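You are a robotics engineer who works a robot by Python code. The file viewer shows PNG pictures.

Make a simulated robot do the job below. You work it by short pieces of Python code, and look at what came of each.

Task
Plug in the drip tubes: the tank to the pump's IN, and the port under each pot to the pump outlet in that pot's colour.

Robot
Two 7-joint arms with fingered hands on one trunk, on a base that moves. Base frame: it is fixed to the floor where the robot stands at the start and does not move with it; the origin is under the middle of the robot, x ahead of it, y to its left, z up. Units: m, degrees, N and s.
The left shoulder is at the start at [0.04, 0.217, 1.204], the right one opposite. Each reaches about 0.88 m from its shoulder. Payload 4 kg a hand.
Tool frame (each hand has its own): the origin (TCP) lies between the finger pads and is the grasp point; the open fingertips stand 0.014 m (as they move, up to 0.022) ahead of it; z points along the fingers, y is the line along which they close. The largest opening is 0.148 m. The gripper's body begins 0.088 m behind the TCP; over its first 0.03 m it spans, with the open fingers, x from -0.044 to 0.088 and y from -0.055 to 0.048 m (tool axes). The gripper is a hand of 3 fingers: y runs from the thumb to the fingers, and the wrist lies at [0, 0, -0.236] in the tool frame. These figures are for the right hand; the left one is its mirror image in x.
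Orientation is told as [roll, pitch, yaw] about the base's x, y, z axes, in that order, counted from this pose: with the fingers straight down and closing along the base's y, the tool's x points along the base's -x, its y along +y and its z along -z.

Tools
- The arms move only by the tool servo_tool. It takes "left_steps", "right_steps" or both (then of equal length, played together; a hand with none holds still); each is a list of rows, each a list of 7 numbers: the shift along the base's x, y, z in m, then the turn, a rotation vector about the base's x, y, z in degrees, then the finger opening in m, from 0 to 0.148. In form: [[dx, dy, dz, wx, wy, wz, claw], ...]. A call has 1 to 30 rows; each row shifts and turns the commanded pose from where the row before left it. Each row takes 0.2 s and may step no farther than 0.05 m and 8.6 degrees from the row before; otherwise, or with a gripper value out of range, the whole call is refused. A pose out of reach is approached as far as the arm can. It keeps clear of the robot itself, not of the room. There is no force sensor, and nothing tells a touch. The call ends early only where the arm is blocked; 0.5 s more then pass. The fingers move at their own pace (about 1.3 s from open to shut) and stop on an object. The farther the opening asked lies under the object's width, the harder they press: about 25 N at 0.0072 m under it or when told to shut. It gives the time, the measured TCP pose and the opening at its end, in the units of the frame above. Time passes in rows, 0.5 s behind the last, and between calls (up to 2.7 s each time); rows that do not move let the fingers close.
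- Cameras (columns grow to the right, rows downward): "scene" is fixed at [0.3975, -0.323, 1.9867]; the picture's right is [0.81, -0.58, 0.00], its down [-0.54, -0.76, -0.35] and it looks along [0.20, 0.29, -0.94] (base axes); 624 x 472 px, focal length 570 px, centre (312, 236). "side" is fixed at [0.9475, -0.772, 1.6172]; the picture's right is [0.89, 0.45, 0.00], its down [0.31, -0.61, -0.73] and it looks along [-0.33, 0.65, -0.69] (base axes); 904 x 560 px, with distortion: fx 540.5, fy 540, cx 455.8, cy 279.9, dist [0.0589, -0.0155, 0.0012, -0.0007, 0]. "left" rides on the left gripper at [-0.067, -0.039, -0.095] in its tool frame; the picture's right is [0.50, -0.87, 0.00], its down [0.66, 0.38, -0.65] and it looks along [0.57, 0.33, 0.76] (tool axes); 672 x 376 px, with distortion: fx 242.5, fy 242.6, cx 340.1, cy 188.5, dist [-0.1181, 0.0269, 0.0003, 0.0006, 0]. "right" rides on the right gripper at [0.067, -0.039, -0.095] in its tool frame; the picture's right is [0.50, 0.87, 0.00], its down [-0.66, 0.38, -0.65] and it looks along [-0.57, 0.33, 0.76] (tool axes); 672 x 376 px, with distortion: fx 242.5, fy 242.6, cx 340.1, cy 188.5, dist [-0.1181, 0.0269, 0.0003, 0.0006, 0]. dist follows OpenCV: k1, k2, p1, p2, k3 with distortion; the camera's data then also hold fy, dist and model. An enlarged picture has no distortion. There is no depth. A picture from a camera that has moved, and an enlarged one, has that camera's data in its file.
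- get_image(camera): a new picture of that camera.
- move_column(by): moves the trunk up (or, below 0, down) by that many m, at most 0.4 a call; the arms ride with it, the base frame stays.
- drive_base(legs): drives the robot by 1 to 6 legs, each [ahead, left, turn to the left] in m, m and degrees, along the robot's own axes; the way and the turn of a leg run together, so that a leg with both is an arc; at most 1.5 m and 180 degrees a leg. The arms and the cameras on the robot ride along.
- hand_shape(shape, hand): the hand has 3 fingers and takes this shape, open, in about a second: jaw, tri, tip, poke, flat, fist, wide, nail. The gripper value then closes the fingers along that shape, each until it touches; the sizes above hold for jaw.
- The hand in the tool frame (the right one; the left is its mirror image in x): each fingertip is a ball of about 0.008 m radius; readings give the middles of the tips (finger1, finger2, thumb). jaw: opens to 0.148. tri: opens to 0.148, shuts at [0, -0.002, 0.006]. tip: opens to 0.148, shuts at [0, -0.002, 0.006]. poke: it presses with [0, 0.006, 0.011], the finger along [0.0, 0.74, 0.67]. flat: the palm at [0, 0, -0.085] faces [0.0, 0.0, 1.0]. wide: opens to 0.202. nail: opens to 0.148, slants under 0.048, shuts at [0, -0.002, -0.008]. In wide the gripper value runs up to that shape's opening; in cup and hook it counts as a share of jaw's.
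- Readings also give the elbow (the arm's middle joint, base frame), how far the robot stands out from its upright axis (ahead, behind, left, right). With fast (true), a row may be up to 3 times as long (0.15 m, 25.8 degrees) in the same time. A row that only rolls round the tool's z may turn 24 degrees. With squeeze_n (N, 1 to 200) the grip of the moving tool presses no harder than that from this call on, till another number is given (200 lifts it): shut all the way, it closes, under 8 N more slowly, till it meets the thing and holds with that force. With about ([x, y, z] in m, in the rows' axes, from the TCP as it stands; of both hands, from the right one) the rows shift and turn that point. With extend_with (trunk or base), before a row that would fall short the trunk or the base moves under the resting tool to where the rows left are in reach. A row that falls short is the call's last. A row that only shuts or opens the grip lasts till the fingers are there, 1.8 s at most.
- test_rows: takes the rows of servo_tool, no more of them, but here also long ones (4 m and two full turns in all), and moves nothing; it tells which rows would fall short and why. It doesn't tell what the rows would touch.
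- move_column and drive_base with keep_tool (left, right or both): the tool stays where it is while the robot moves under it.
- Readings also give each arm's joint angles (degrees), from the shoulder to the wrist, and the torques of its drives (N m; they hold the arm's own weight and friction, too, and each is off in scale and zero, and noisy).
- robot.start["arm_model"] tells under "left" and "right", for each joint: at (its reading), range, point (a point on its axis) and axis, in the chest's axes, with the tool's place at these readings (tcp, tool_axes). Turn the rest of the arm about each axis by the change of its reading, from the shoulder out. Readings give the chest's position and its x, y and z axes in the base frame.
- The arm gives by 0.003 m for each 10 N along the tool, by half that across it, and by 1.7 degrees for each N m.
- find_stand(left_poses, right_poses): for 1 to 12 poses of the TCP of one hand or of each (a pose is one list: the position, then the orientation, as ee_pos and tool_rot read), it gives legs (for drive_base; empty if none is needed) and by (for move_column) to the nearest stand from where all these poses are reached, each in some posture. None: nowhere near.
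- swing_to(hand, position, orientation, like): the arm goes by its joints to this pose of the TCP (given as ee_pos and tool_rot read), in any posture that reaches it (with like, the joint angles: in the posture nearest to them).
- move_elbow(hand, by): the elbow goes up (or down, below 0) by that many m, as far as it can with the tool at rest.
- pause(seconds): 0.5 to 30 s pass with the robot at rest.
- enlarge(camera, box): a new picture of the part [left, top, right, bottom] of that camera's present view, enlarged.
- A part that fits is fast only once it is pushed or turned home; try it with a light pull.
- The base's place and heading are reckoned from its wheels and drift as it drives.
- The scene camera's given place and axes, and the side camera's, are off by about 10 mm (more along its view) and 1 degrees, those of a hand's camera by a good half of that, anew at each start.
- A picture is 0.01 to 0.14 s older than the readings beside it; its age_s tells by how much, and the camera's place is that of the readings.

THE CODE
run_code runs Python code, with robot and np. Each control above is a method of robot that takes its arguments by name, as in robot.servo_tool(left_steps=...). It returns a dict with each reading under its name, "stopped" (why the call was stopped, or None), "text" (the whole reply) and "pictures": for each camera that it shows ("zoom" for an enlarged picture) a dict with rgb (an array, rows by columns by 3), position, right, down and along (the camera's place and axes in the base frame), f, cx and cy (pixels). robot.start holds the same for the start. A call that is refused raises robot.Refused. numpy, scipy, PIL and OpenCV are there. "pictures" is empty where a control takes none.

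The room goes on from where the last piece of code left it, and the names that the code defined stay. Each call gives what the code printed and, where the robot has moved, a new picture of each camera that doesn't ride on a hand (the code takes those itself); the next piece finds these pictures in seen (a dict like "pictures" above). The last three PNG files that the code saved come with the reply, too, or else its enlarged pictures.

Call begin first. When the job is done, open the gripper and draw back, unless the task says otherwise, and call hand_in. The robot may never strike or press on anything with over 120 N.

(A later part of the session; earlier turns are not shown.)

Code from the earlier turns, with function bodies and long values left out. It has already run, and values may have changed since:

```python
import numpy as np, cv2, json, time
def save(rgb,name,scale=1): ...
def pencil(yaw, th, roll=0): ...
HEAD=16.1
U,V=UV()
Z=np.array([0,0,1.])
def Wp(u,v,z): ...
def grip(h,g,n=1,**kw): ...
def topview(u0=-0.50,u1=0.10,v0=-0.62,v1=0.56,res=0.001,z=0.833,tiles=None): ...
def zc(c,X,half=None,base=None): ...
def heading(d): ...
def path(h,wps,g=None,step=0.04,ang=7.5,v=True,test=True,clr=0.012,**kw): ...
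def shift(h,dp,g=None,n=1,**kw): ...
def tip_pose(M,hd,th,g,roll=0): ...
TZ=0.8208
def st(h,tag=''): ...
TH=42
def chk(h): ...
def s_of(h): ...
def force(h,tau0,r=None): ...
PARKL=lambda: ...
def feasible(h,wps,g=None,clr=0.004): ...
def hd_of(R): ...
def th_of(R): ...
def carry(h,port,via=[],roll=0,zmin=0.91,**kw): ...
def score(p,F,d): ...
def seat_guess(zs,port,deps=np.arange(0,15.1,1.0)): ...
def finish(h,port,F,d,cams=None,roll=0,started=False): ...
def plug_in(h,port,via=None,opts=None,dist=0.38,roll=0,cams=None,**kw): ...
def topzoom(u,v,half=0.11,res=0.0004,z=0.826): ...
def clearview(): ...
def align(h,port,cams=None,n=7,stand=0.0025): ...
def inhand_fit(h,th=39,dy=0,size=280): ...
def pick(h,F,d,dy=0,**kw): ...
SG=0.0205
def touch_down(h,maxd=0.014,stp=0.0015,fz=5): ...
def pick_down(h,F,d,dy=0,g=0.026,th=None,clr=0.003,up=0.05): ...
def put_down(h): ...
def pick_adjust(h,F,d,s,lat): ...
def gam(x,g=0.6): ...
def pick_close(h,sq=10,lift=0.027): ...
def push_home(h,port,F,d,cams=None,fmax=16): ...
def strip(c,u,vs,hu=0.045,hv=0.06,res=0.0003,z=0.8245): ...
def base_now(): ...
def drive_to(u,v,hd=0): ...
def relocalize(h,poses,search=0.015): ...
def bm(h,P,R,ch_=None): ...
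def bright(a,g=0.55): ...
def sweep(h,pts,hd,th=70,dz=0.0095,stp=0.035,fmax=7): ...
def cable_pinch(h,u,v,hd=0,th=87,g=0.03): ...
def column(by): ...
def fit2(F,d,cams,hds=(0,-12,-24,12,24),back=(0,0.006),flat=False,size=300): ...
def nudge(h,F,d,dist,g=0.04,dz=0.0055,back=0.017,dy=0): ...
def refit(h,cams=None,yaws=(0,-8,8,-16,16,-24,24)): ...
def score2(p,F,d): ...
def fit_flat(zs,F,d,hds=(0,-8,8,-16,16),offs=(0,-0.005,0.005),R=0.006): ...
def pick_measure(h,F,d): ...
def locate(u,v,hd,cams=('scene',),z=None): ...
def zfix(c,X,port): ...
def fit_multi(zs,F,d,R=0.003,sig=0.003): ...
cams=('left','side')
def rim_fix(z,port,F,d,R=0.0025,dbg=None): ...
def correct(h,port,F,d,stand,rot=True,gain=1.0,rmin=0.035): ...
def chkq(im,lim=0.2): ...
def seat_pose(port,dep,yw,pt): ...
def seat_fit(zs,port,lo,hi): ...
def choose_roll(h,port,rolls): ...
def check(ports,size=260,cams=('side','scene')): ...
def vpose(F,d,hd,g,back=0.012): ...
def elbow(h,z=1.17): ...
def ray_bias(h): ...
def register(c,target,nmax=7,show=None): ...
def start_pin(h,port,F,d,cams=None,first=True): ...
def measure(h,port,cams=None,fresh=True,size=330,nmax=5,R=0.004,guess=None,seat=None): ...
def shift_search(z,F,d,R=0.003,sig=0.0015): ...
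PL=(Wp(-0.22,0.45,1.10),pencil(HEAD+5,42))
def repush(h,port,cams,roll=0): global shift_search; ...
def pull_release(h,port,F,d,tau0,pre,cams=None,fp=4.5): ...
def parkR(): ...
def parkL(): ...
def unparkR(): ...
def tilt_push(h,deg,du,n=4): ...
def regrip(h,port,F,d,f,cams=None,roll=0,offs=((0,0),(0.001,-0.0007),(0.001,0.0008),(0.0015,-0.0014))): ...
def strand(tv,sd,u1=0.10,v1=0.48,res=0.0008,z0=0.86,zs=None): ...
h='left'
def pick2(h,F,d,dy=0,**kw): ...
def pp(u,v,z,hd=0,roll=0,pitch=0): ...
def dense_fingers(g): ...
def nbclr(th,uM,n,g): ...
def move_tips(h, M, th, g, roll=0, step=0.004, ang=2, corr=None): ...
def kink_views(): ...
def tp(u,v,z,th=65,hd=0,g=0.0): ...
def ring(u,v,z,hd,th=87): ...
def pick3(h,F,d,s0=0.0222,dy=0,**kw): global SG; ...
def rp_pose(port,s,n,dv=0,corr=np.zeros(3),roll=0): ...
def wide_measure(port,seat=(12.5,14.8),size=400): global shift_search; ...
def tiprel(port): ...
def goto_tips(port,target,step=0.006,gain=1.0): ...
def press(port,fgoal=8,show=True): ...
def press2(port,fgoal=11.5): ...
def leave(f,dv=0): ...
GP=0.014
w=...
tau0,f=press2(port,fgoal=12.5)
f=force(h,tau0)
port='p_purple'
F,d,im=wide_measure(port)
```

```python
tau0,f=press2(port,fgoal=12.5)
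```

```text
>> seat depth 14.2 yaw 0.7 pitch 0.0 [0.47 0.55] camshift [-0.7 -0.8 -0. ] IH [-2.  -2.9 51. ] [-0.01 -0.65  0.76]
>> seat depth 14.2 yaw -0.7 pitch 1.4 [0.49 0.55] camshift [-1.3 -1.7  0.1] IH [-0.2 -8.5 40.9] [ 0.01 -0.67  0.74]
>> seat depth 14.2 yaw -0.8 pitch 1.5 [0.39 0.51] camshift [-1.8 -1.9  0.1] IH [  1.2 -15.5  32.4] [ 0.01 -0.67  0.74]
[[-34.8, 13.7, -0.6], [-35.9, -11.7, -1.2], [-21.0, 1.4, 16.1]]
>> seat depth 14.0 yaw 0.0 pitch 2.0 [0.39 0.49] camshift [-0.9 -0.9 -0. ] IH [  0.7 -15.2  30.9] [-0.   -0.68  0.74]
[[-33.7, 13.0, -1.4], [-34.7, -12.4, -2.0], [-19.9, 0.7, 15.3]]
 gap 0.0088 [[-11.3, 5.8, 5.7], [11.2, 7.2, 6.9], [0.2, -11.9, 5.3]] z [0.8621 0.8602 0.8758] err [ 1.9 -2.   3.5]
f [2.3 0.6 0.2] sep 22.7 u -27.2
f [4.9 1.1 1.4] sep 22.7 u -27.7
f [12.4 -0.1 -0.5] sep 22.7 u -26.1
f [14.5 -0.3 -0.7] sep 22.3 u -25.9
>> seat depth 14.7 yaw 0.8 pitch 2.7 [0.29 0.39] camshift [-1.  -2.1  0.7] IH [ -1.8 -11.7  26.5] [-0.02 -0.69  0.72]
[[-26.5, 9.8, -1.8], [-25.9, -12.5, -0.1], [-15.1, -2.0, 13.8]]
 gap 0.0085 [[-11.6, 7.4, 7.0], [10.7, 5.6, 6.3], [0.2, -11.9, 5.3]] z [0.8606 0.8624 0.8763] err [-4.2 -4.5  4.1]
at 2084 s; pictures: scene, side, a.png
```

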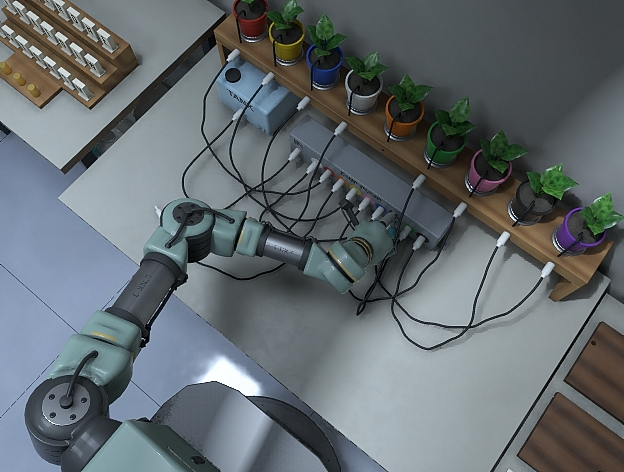

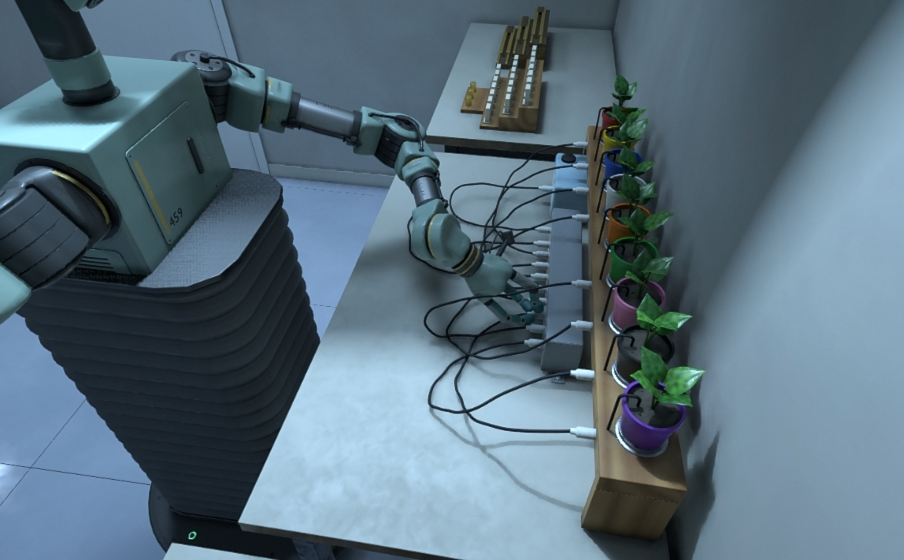

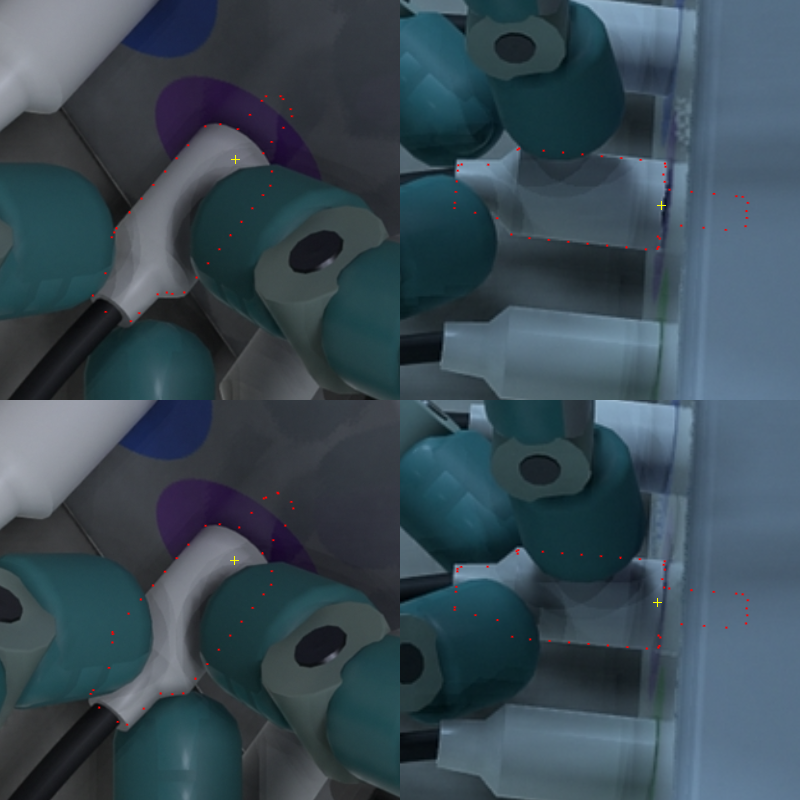

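```python
shift(h,0.0008*Z+0.0008*V+0.0005*U,n=2); f=force(h,tau0); print(f)
leave(f,dv=0.095)
path(h,[(Wp(-0.16,0.25,1.09),pencil(HEAD-5,42))],g=0.014,clr=0.005)
im=check(['p_pink','p_blue','p_purple','p_green','p_black','s_green']); save(im,'c.png')
tv=topview(-0.30,0.10,-0.35,0.18,res=0.0006,z=0.86); save(tv,'b.png')
zside=zc('side',Wp(-0.08,-0.12,0.88),110); save(zside['rgb'],'a.png')
```

```text
[13.4 -0.3  1.2]
left at [-0.159   0.2461  1.0942] err [ 2.1 -3.5  4.2] [-0.  -0.3  0.4] q [  87   81  -76  122   85  -72 -118]
p_pink [14.6  0.   2. ] fit [14.28  0.03  0.12] [0.59 0.48]
p_blue [14.5  0.7  0. ] fit [14.4   0.04  0.05] [0.68 0.42]
p_purple [14.5  0.8  0. ] fit [14.37  0.13 -0.3 ] [0.54 0.42]
p_green [14.5  0.   2. ] fit [14.28  0.19  0.08] [0.45 0.38]
p_black [14.   0.7  2. ] fit [13.79  0.2   0.1 ] [0.53 0.41]
s_green [14.  0.  0.] fit [14.16 -0.33  0.55] [0.48 0.38]
at 2096 s; pictures: scene, side, c.png, b.png, a.png
```

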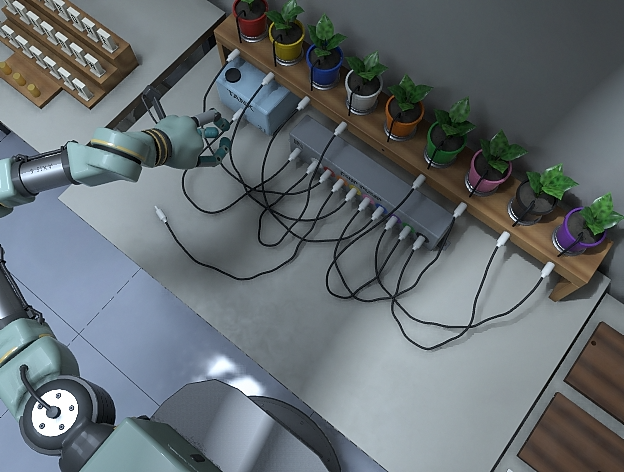

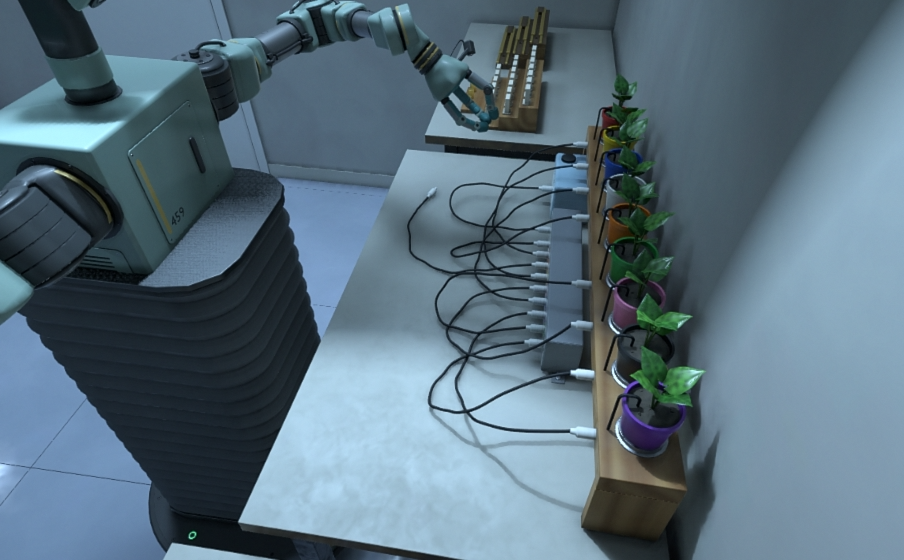

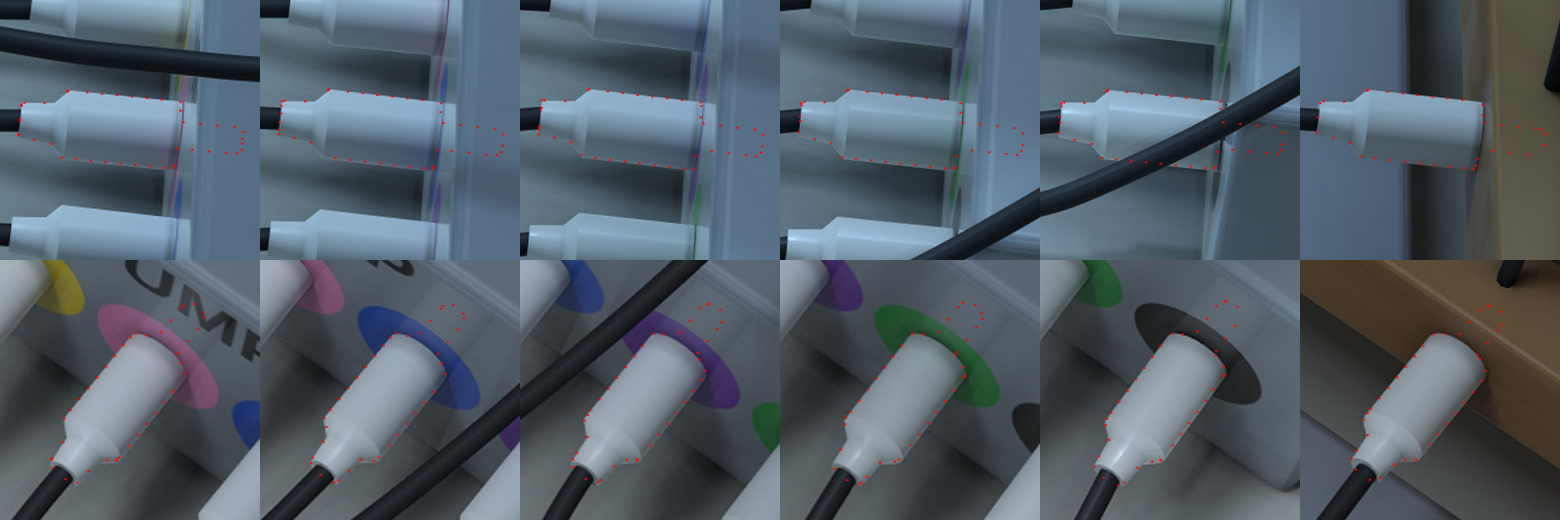

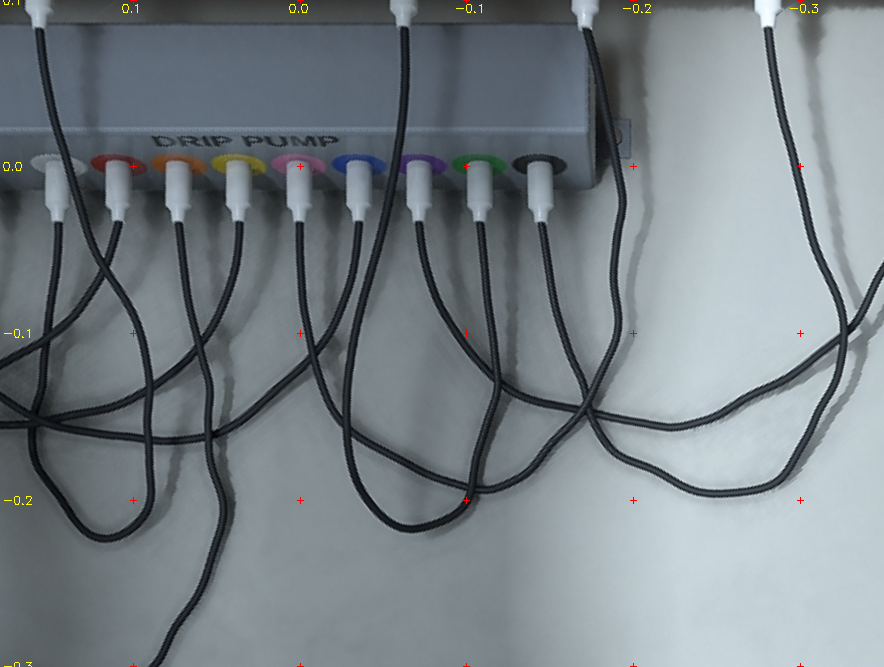

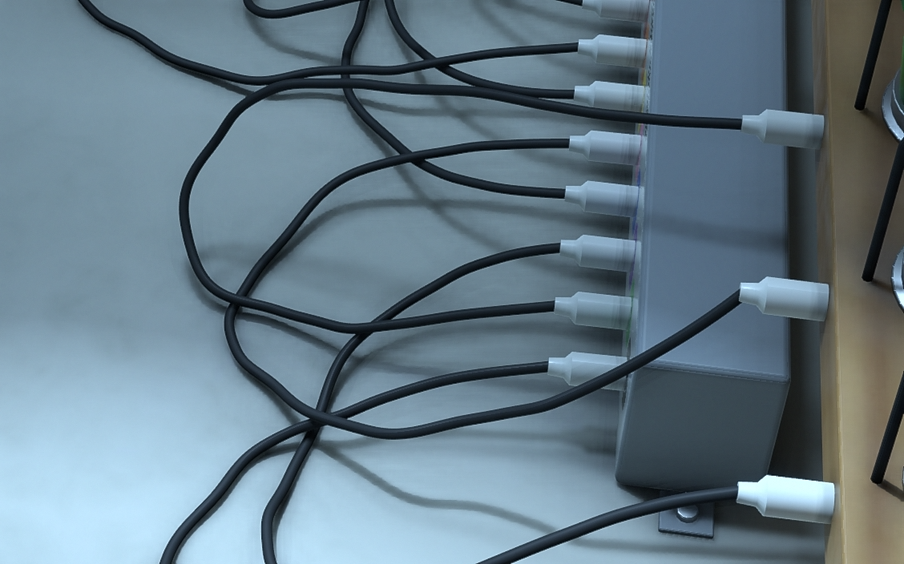

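```python
port='p_black'; GP=0.014
w=[(Wp(-0.14,0.0,1.06),pencil(HEAD-5,42)),rp_pose(port,0.055,0.12,0.012),rp_pose(port,0.042,0.020,0.018),rp_pose(port,0.042,0.017,0.002)]
ok,m=feasible(h,w+[rp_pose(port,0.03,0,0)],GP,0.002); print(ok,m)
if ok:
    path(h,w[:2],g=GP,clr=0.005); path(h,w[2:3],g=GP,step=0.012,clr=0.004)
    path(h,w[3:],g=GP,step=0.006,clr=0.004); st(h)
    F,d,im=wide_measure(port); save(im,'a.png'); print(tiprel(port).round(1))
    save(zc('side',Wp(-0.07,-0.13,0.88),100)['rgb'],'b.png')
```

```text
True every row is in reach
left at [-0.051  -0.1362  0.996 ] err [ 4.5 -2.9  5.1] [ 0.3 -0.2  0.3] q [  82   16  -90  101   65 -103  -61]
left at [-0.0403 -0.1288  0.8949] err [ 1.9 -2.3  4. ] [ 0.4 -0.3  0.3] q [ 73  16 -94  93  50 -91 -64]
left at [-0.0393 -0.1461  0.8922] err [ 3.2 -3.2  4.3] [ 0.4 -0.3  0.3] q [ 73  13 -94  91  50 -92 -64]
 gap 0.0138 [[-12.7, 8.0, 5.3], [13.0, 7.0, 7.2], [-0.6, -14.3, 5.9]] z [0.8827 0.8821 0.8992] err [ 3.2 -3.2  4.3]
>> seat depth 13.8 yaw 0.0 pitch 2.7 [0.46 0.55] camshift [-1.  -0.2 -0.5] IH [-0.5 -2.5 51.6] [ 0.   -0.68  0.73]
[[-42.2  12.   21.8]
 [-40.  -13.7  21.2]
 [-27.2  -0.1  38.3]]
at 2103 s; pictures: scene, side, a.png, b.png
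```

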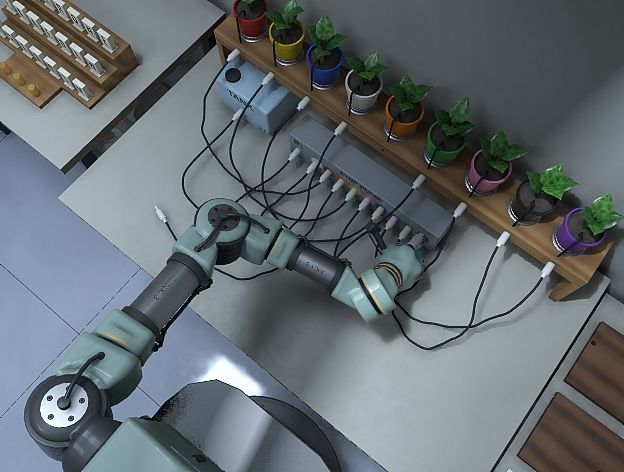

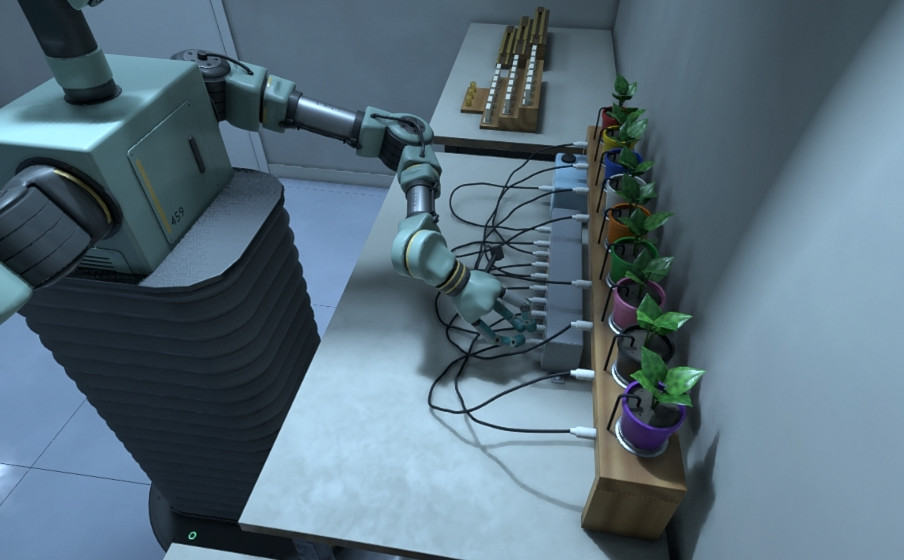

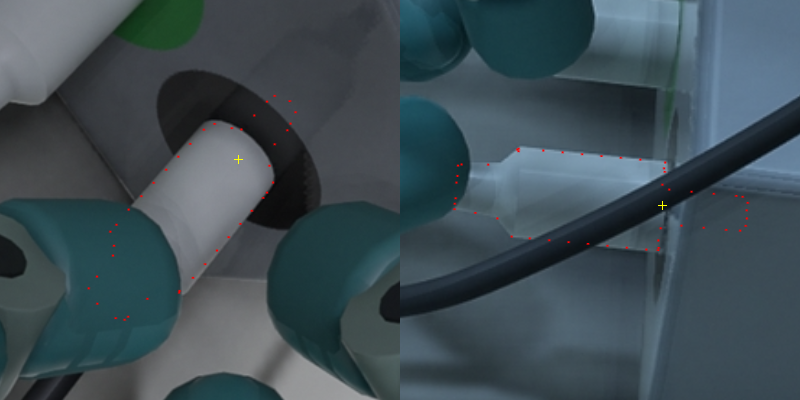

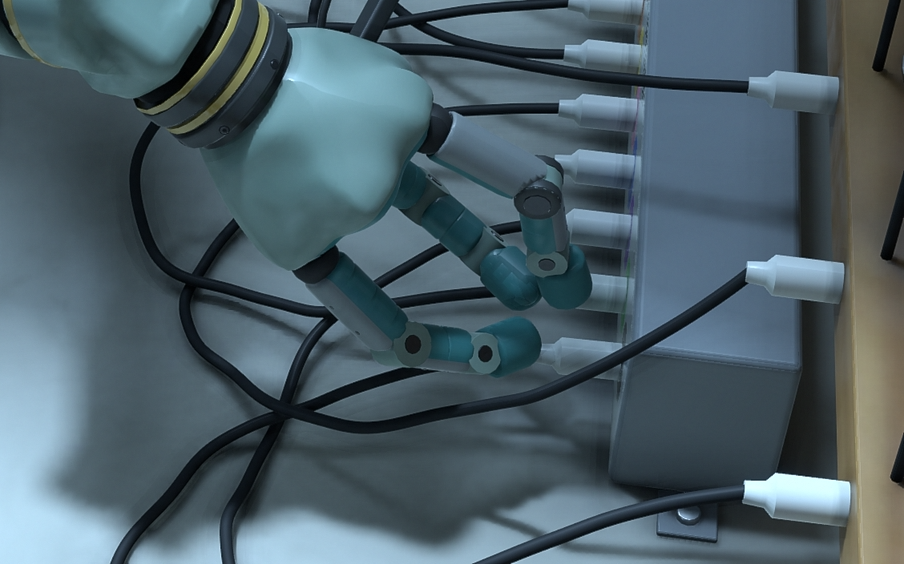

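```python
tau0,f=press2(port,fgoal=12.5)
```

```text
>> seat depth 13.8 yaw 0.0 pitch 2.7 [0.47 0.55] camshift [-1.  -0.2 -0.5] IH [-0.5 -2.5 51.6] [ 0.   -0.68  0.73]
>> seat depth 13.8 yaw 0.0 pitch 2.7 [0.53 0.54] camshift [-1.4 -0.5 -0.6] IH [-1.1 -8.9 40.6] [ 0.   -0.69  0.73]
>> seat depth 13.8 yaw 0.7 pitch 1.3 [0.39 0.47] camshift [-1.6 -1.2 -0.3] IH [ -0.8 -14.9  31.8] [-0.01 -0.67  0.74]
[[-35.1, 11.7, -0.3], [-32.9, -14.0, -0.9], [-20.1, -0.4, 16.2]]
>> seat depth 14.0 yaw 1.5 pitch 1.3 [0.39 0.48] camshift [-2.7 -2.6 -0.1] IH [ -0.1 -14.9  32.4] [-0.02 -0.67  0.74]
[[-35.4, 12.3, 0.1], [-33.2, -13.4, -0.5], [-20.4, 0.2, 16.6]]
 gap 0.0088 [[-11.1, 5.9, 6.7], [10.9, 6.4, 6.0], [-0.2, -11.8, 6.5]] z [0.8617 0.8617 0.8752] err [ 3.6 -2.3  4.3]
f [ 2.9  0.8 -0.2] sep 22.0 u -29.9
f [4.5 0.5 1.5] sep 21.7 u -27.2
f [8.4 0.2 1. ] sep 21.7 u -26.7
f [ 9.7 -0.1  1.4] sep 22.3 u -26.5
f [14.6 -1.4 -0. ] sep 22.9 u -26.2
>> seat depth 14.5 yaw 0.8 pitch 2.7 [0.31 0.4 ] camshift [-2.4 -3.   0.5] IH [ -0.8 -11.5  27.6] [-0.02 -0.69  0.72]
[[-27.7, 11.1, 0.7], [-27.5, -11.8, 0.4], [-15.1, -0.7, 13.8]]
 gap 0.0086 [[-11.9, 6.4, 5.6], [11.0, 6.4, 5.9], [-0.2, -11.8, 6.5]] z [0.8619 0.8615 0.8749] err [-3.4 -5.4  4.1]
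at 2110 s; pictures: scene, side, a.png
```

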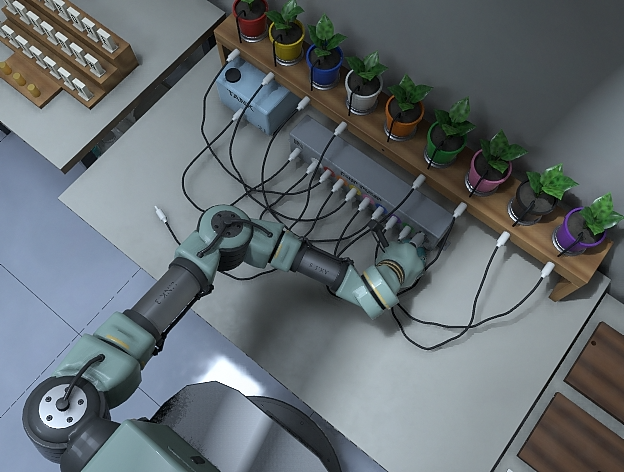

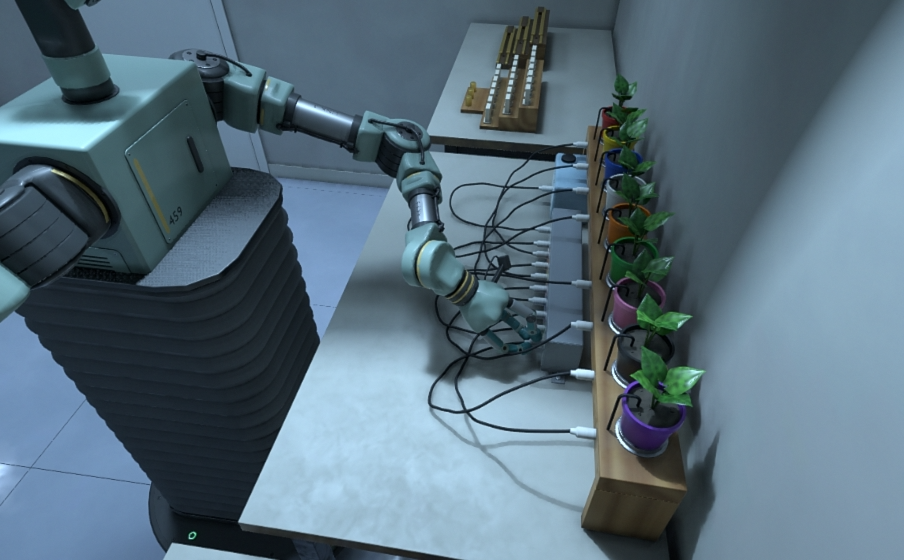

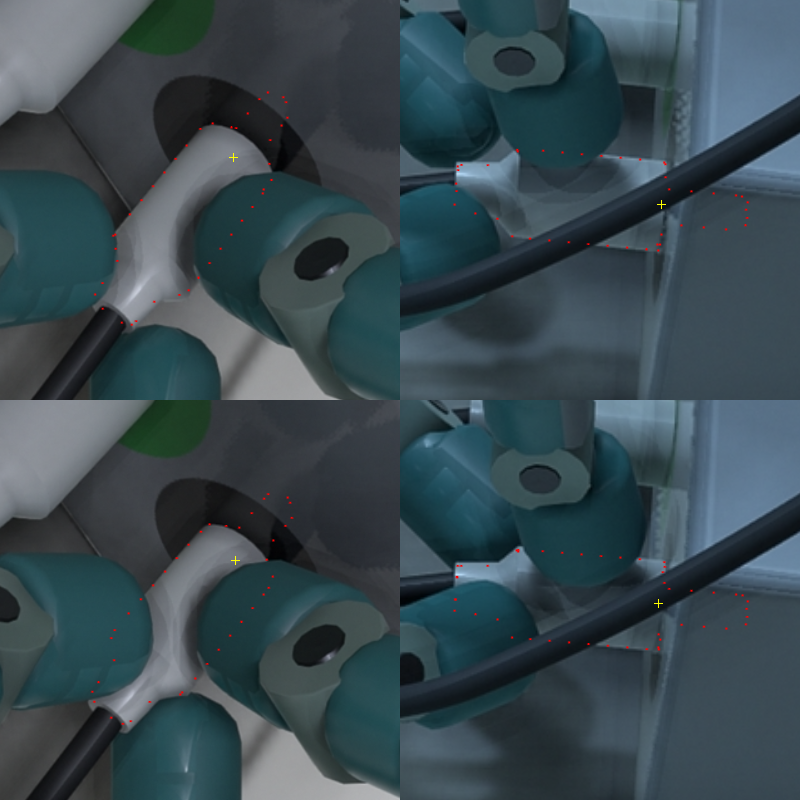

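```python
shift(h,0.0005*Z+0.0008*V+0.0006*U,n=2); f=force(h,tau0); print(f)
leave(f,dv=0.016); shift(h,-0.02*U+0.06*Z,n=2)
path(h,[(Wp(-0.15,0.0,1.07),pencil(HEAD-5,42)),PL],g=0.026,clr=0.005)
im=check(['p_purple','p_green','p_black','s_green','s_pink']); save(im,'c.png')
F,d,im=locate(-0.3005,0.361,81,cams=('scene',)); save(im,'a.png')
```

```text
[15.9 -0.9 -0.3]
left at [-0.2182  0.4478  1.1021] err [ 2.3 -1.6  2.1] [0.2 0.1 0.1] q [  82   97  -71  103  100  -62 -150]
p_purple [14.5  0.8  0. ] fit [14.37  0.14 -0.31] [0.55 0.43]
p_green [14.4  0.7  0. ] fit [14.25  0.39 -0.06] [0.43 0.38]
p_black [14.4  0.7  0. ] fit [14.34  0.11 -0.04] [0.59 0.41]
s_green [14.  0.  0.] fit [14.17 -0.36  0.6 ] [0.49 0.4 ]
s_pink [13.8  0.   0. ] fit [14.06  0.09  0.35] [0.48 0.45]
plug [-0.3006  0.3576  0.828 ] hd 73.6 [0.68] sc 0.90
at 2123 s; pictures: scene, side, c.png, a.png
```

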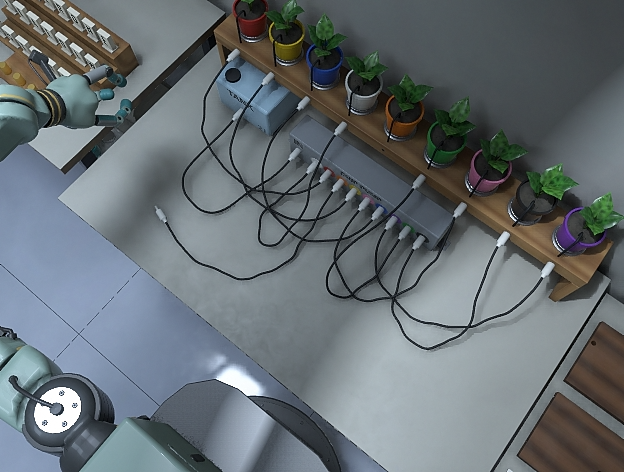

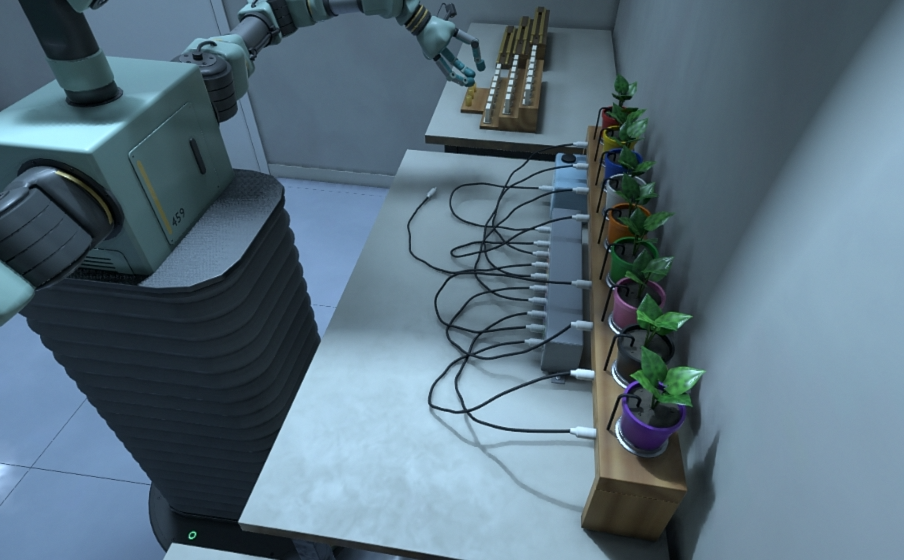

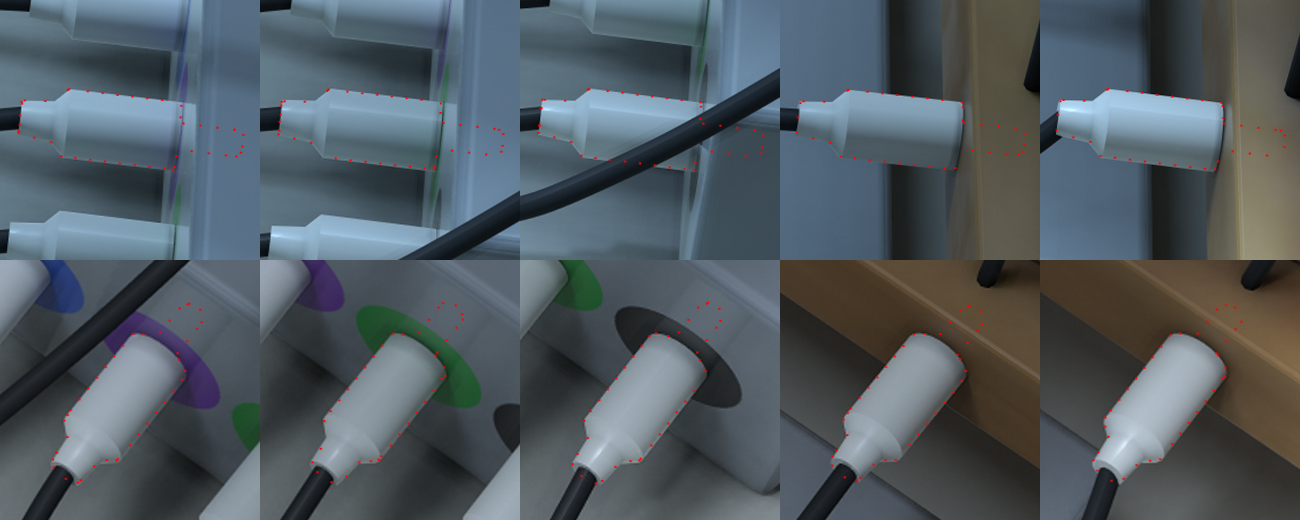

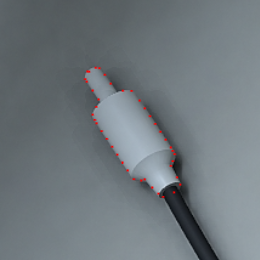

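```python
w=[(Wp(-0.17,0.38,1.03),pencil(HEAD+40,42)),(Wp(-0.25,0.36,0.97),pencil(HEAD+72,42))]
P,Rr=tip_pose(np.r_[(F-SG*d)[:2],TZ+0.008],heading(d),TH,0.026)
print(feasible(h,w+[(P+0.05*Z,Rr),(P+0.006*Z,Rr)],0.026,0.002))
path(h,w,g=0.026,clr=0.005)
print(pick3(h,F,d,s0=0.0215))
```

```text
(True, 'every row is in reach')
left at [-0.249   0.3555  0.973 ] err [ 2.2 -4.1  3. ] [ 0.5  0.3 -0. ] q [  83   68  -95  122   97 -141   -4]
left at [-0.3063  0.3402  0.8508] err [ 2.7 -1.8  4.2] [ 0.4 -0.   0.4] q [  76   65 -114  124   79 -129   10]
touch [(0.8347, 0.6), (0.8334, -1.4), (0.8315, -1.4), (0.8297, -1.4), (0.8301, -0.2), (0.8286, -1.9), (0.8285, -2.4), (0.8291, -4.9), (0.8291, -8.1)]
s 21.8 lat -0.9 dyaw -0.7 q [0.58] sc 0.65 tipz [0.8289 0.8294]
0.02 gap 0.0232 [[-11.9, 3.8, 2.9], [14.0, 4.3, 3.5], [1.0, -10.5, 2.0]] z [0.8292 0.8285 0.8405] err [ 1.6 -3.   4.5]
0.013 gap 0.0221 [[-11.9, 3.8, 2.9], [13.5, 4.1, 3.1], [1.0, -10.5, 2.0]] z [0.8287 0.8284 0.84  ] err [ 1.6 -3.4  5. ]
up gap 0.0211 [[-11.9, 3.8, 2.9], [13.7, 4.9, 3.2], [1.0, -10.5, 2.0]] z [0.8539 0.853  0.8652] err [ 3.5 -3.5  3.2]
inhand [ 0.9 -9.2 16.7] yaw 3.9 th 40.6 [0.41] s [19.8 18.6 10.3]
True
at 2138 s; pictures: scene, side, c.png
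```

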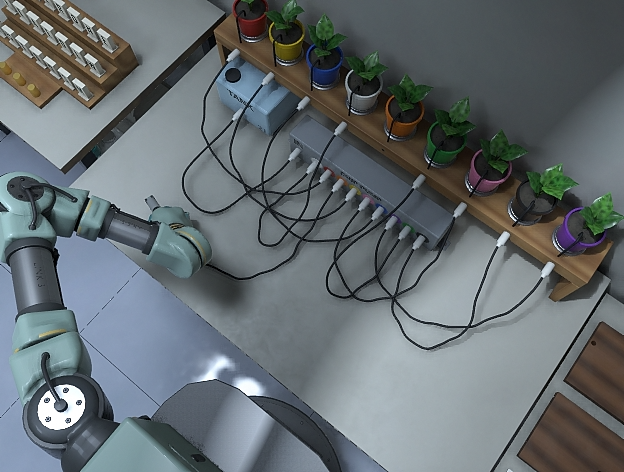

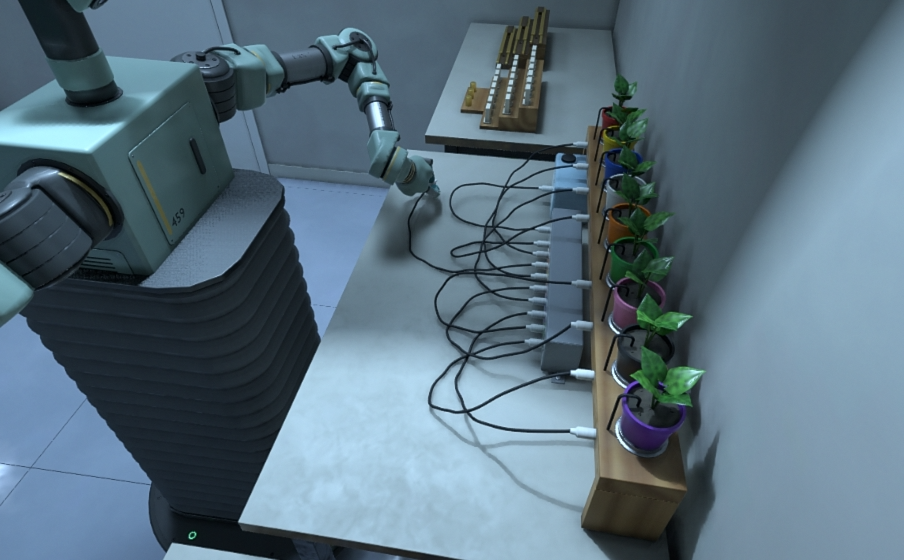

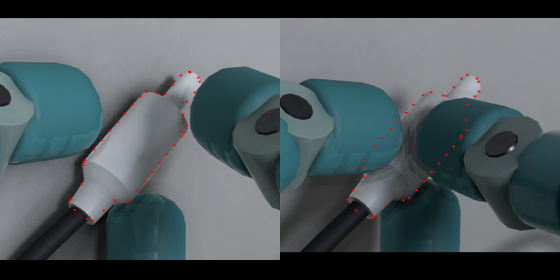

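```python
port='s_orange'
w=[pp(-0.28,0.34,0.92,70),pp(-0.22,0.26,1.0,50),pp(-0.13,0.14,1.04,25),pp(-0.04,0.045,1.025,5)]
print(feasible(h,w,None,0.004))
path(h,w,step=0.02,ang=4,clr=0.004); st(h)
ROLL=choose_roll(h,port,[0,-8,-18])
save(zc('side',Wp(-0.10,0.06,0.92),120)['rgb'],'a.png')
```

```text
(True, 'every row is in reach')
left at [-0.0571  0.0404  1.032 ] err [ 2.2 -2.1  3.1] [ 0.1 -0.4  0.2] q [  83   39  -82  113   70 -106  -66]
 gap 0.0218 [[-11.9, 3.8, 2.9], [13.7, 4.9, 3.2], [0.0, -9.6, 2.2]] z [1.0272 1.0262 1.0379] err [ 2.2 -2.1  3.1]
0 every row is in reach
at 2145 s; pictures: scene, side, a.png
```

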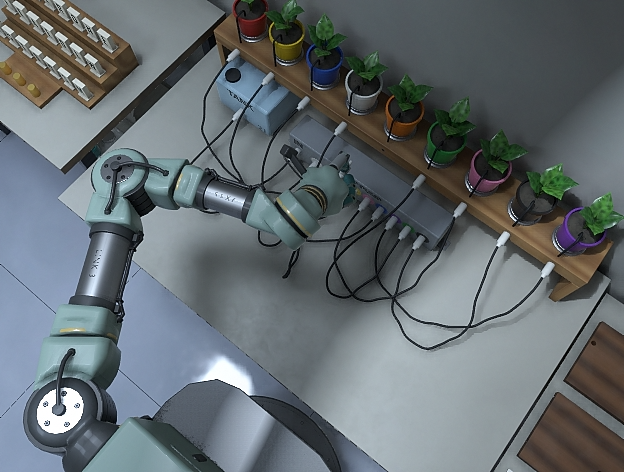

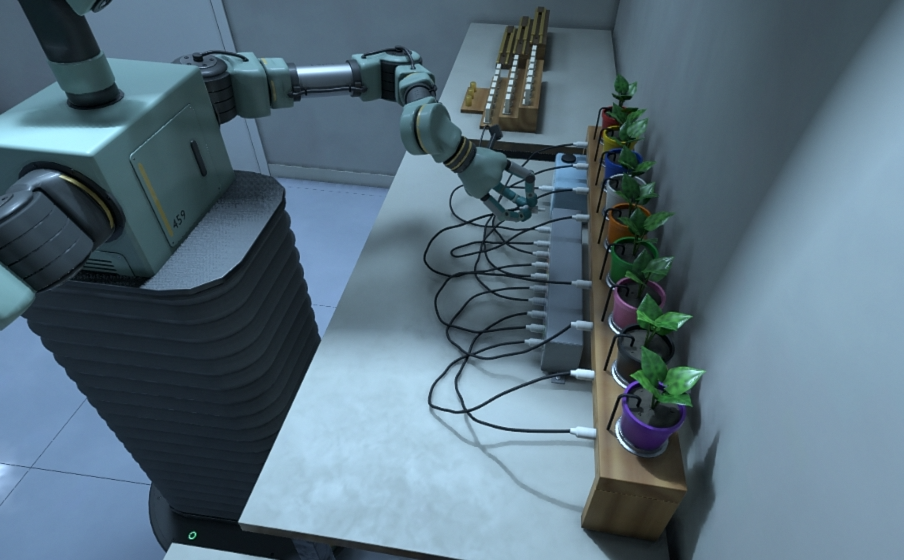

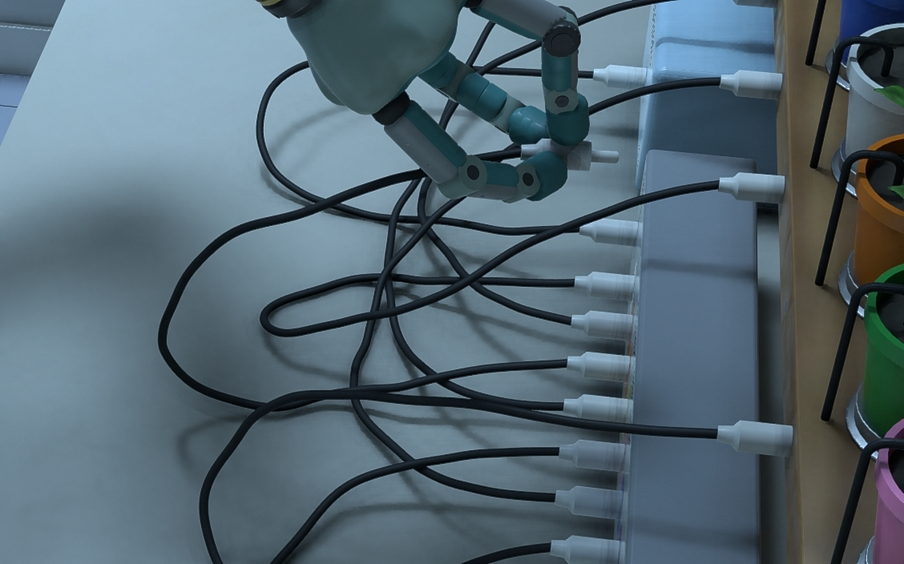

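```python
carry(h,port,roll=ROLL,ths=(None,))
F,d,im=align(h,port,cams); save(im,'a.png'); st(h); print(s_of(h))
save(zc('side',Wp(-0.06,0.04,0.92),110)['rgb'],'b.png')
```

```text
left at [0.0318 0.0236 0.9623] err [ 2.8 -1.8  5.3] [0.3 0.2 0.5] q [ 76  31 -83  88  55 -80 -87]
 gap 0.0215 [[-11.9, 3.8, 2.9], [13.9, 4.5, 3.7], [0.0, -9.6, 2.2]] z [0.9576 0.9564 0.9681] err [ 2.8 -1.8  5.3]
>> tip [-5.  -2.4 -1.2] yaw 1.5 pitch 0.0 [0.42 0.43] IH [ 1.5 -8.7 19.3] [ 0.04 -0.65  0.76]  rim [ 0. -0.] 0.50 1.00
>> tip [-2.3  0.8 -0.5] yaw 2.9 pitch -0.4 [0.43 0.4 ] IH [ 1.1 -9.2 19.2] [ 0.02 -0.65  0.76]  rim [0.9 0.2] 0.37 0.75
>> tip [-1.5 -0.3 -0.4] yaw 0.3 pitch -0.3 [0.38 0.43] IH [ 1.6 -8.7 20. ] [ 0.03 -0.64  0.77]  rim [ 0.3 -0. ] 0.34 0.65
 gap 0.0207 [[-11.9, 3.8, 2.9], [13.8, 5.0, 4.3], [0.0, -9.6, 2.2]] z [0.9577 0.9557 0.9684] err [ 2.8 -3.2  4. ]
[21.5 20.5 13.1]
at 2149 s; pictures: scene, side, a.png, b.png
```

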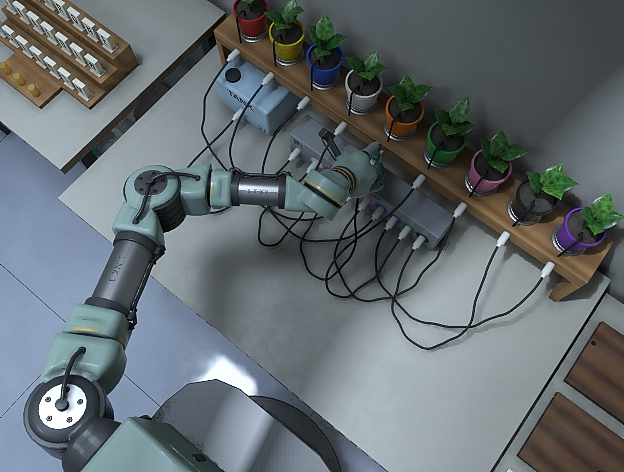

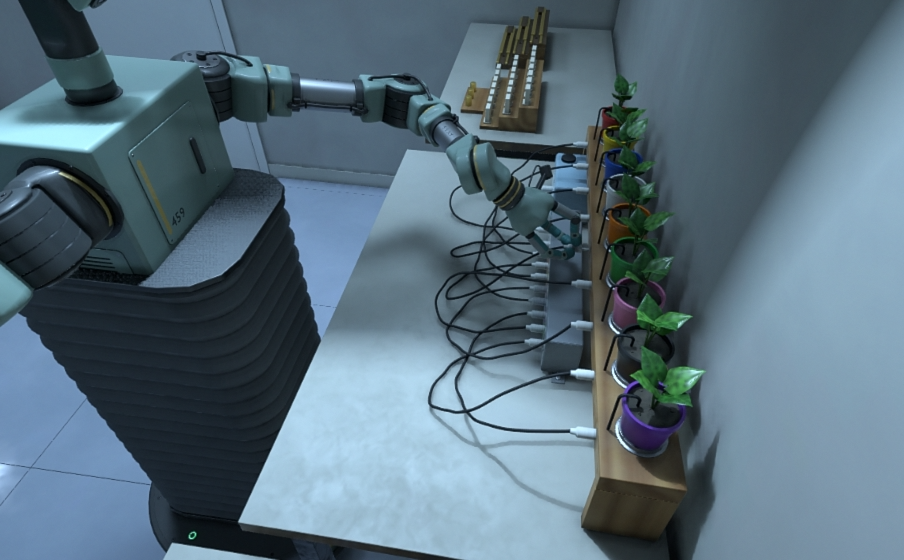

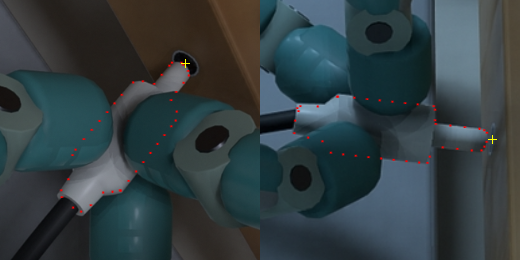

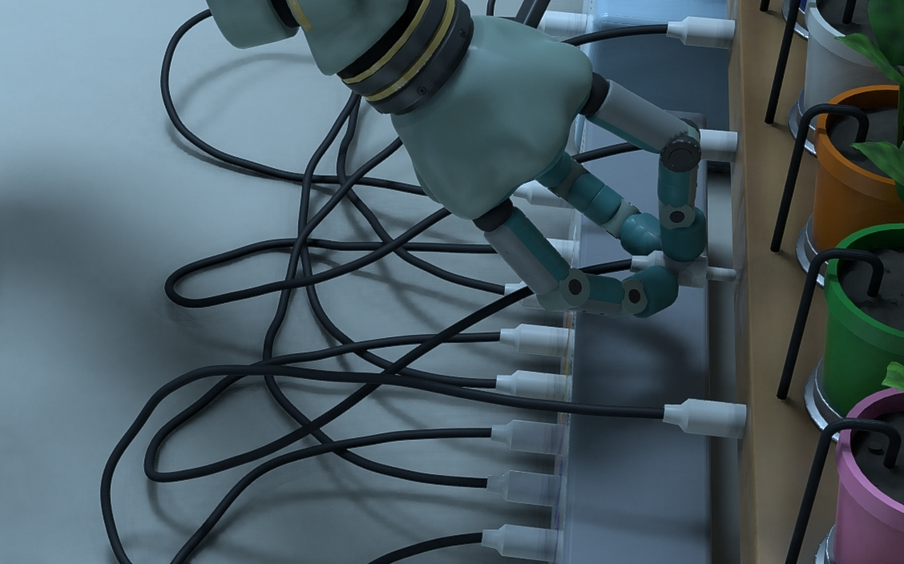

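```python
finish(h,port,F,d,cams,roll=ROLL)
```

```text
>> seat depth 2.5 yaw -0.7 pitch 0.0 [0.39 0.52] camshift [-0.2  0.4 -0.4] IH [ 1.3 -8.5 19.3] [ 0.04 -0.64  0.77]
force [ 2.9 -1.  -0.7]
force [ 4.6 -0.1  0. ]
>> seat depth 7.4 yaw 0.0 pitch -0.7 [0.32 0.43] camshift [-0.1 -0.3  0.1] IH [ 0.8 -7.7 18.6] [ 0.03 -0.63  0.77]
ray bias -0.3 (ex 0.1 en -0.4)
>> seat depth 8.1 yaw -2.2 pitch 3.0 [0.29 0.46] camshift [1.1 0.8 0.2] IH [ 2.  -8.  19.7] [ 0.07 -0.68  0.73]
regrip gap 0.0211 [[-12.2, 4.8, 2.1], [13.7, 5.3, 2.9], [-0.6, -9.9, 2.0]] z [0.9563 0.9554 0.9681] err [ 1.6 -2.8  5.5]
>> seat depth 8.3 yaw 0.8 pitch 0.0 [0.34 0.41] camshift [ 0.8 -0.4  0.9] IH [-1.  -9.6 19. ] [-0.02 -0.61  0.8 ]
s [21.9 22.1 13.3]
force [ 9.5 -1.6 -0.2]
>> seat depth 14.3 yaw -0.7 pitch 2.0 [0.31 0.36] camshift [ 0.1  0.1 -0. ] IH [-1.1 -8.3 17.5] [ 0.   -0.64  0.77]
s [20.4 21.2 11.4]
pull force [-5.6  0.5  1.1]
>> seat depth 14.3 yaw -2.2 pitch 2.7 [0.31 0.39] camshift [1.4 0.7 0.4] IH [-0.6 -9.2 18.5] [ 0.03 -0.64  0.77]
>> seat depth 14.0 yaw 2.2 pitch -1.4 [0.28 0.58] camshift [ 0.8 -0.1  0.6] IH [-0.3 15.  69.9] [-0.05 -0.58  0.81]
at 2163 s; pictures: scene, side, b.png
```

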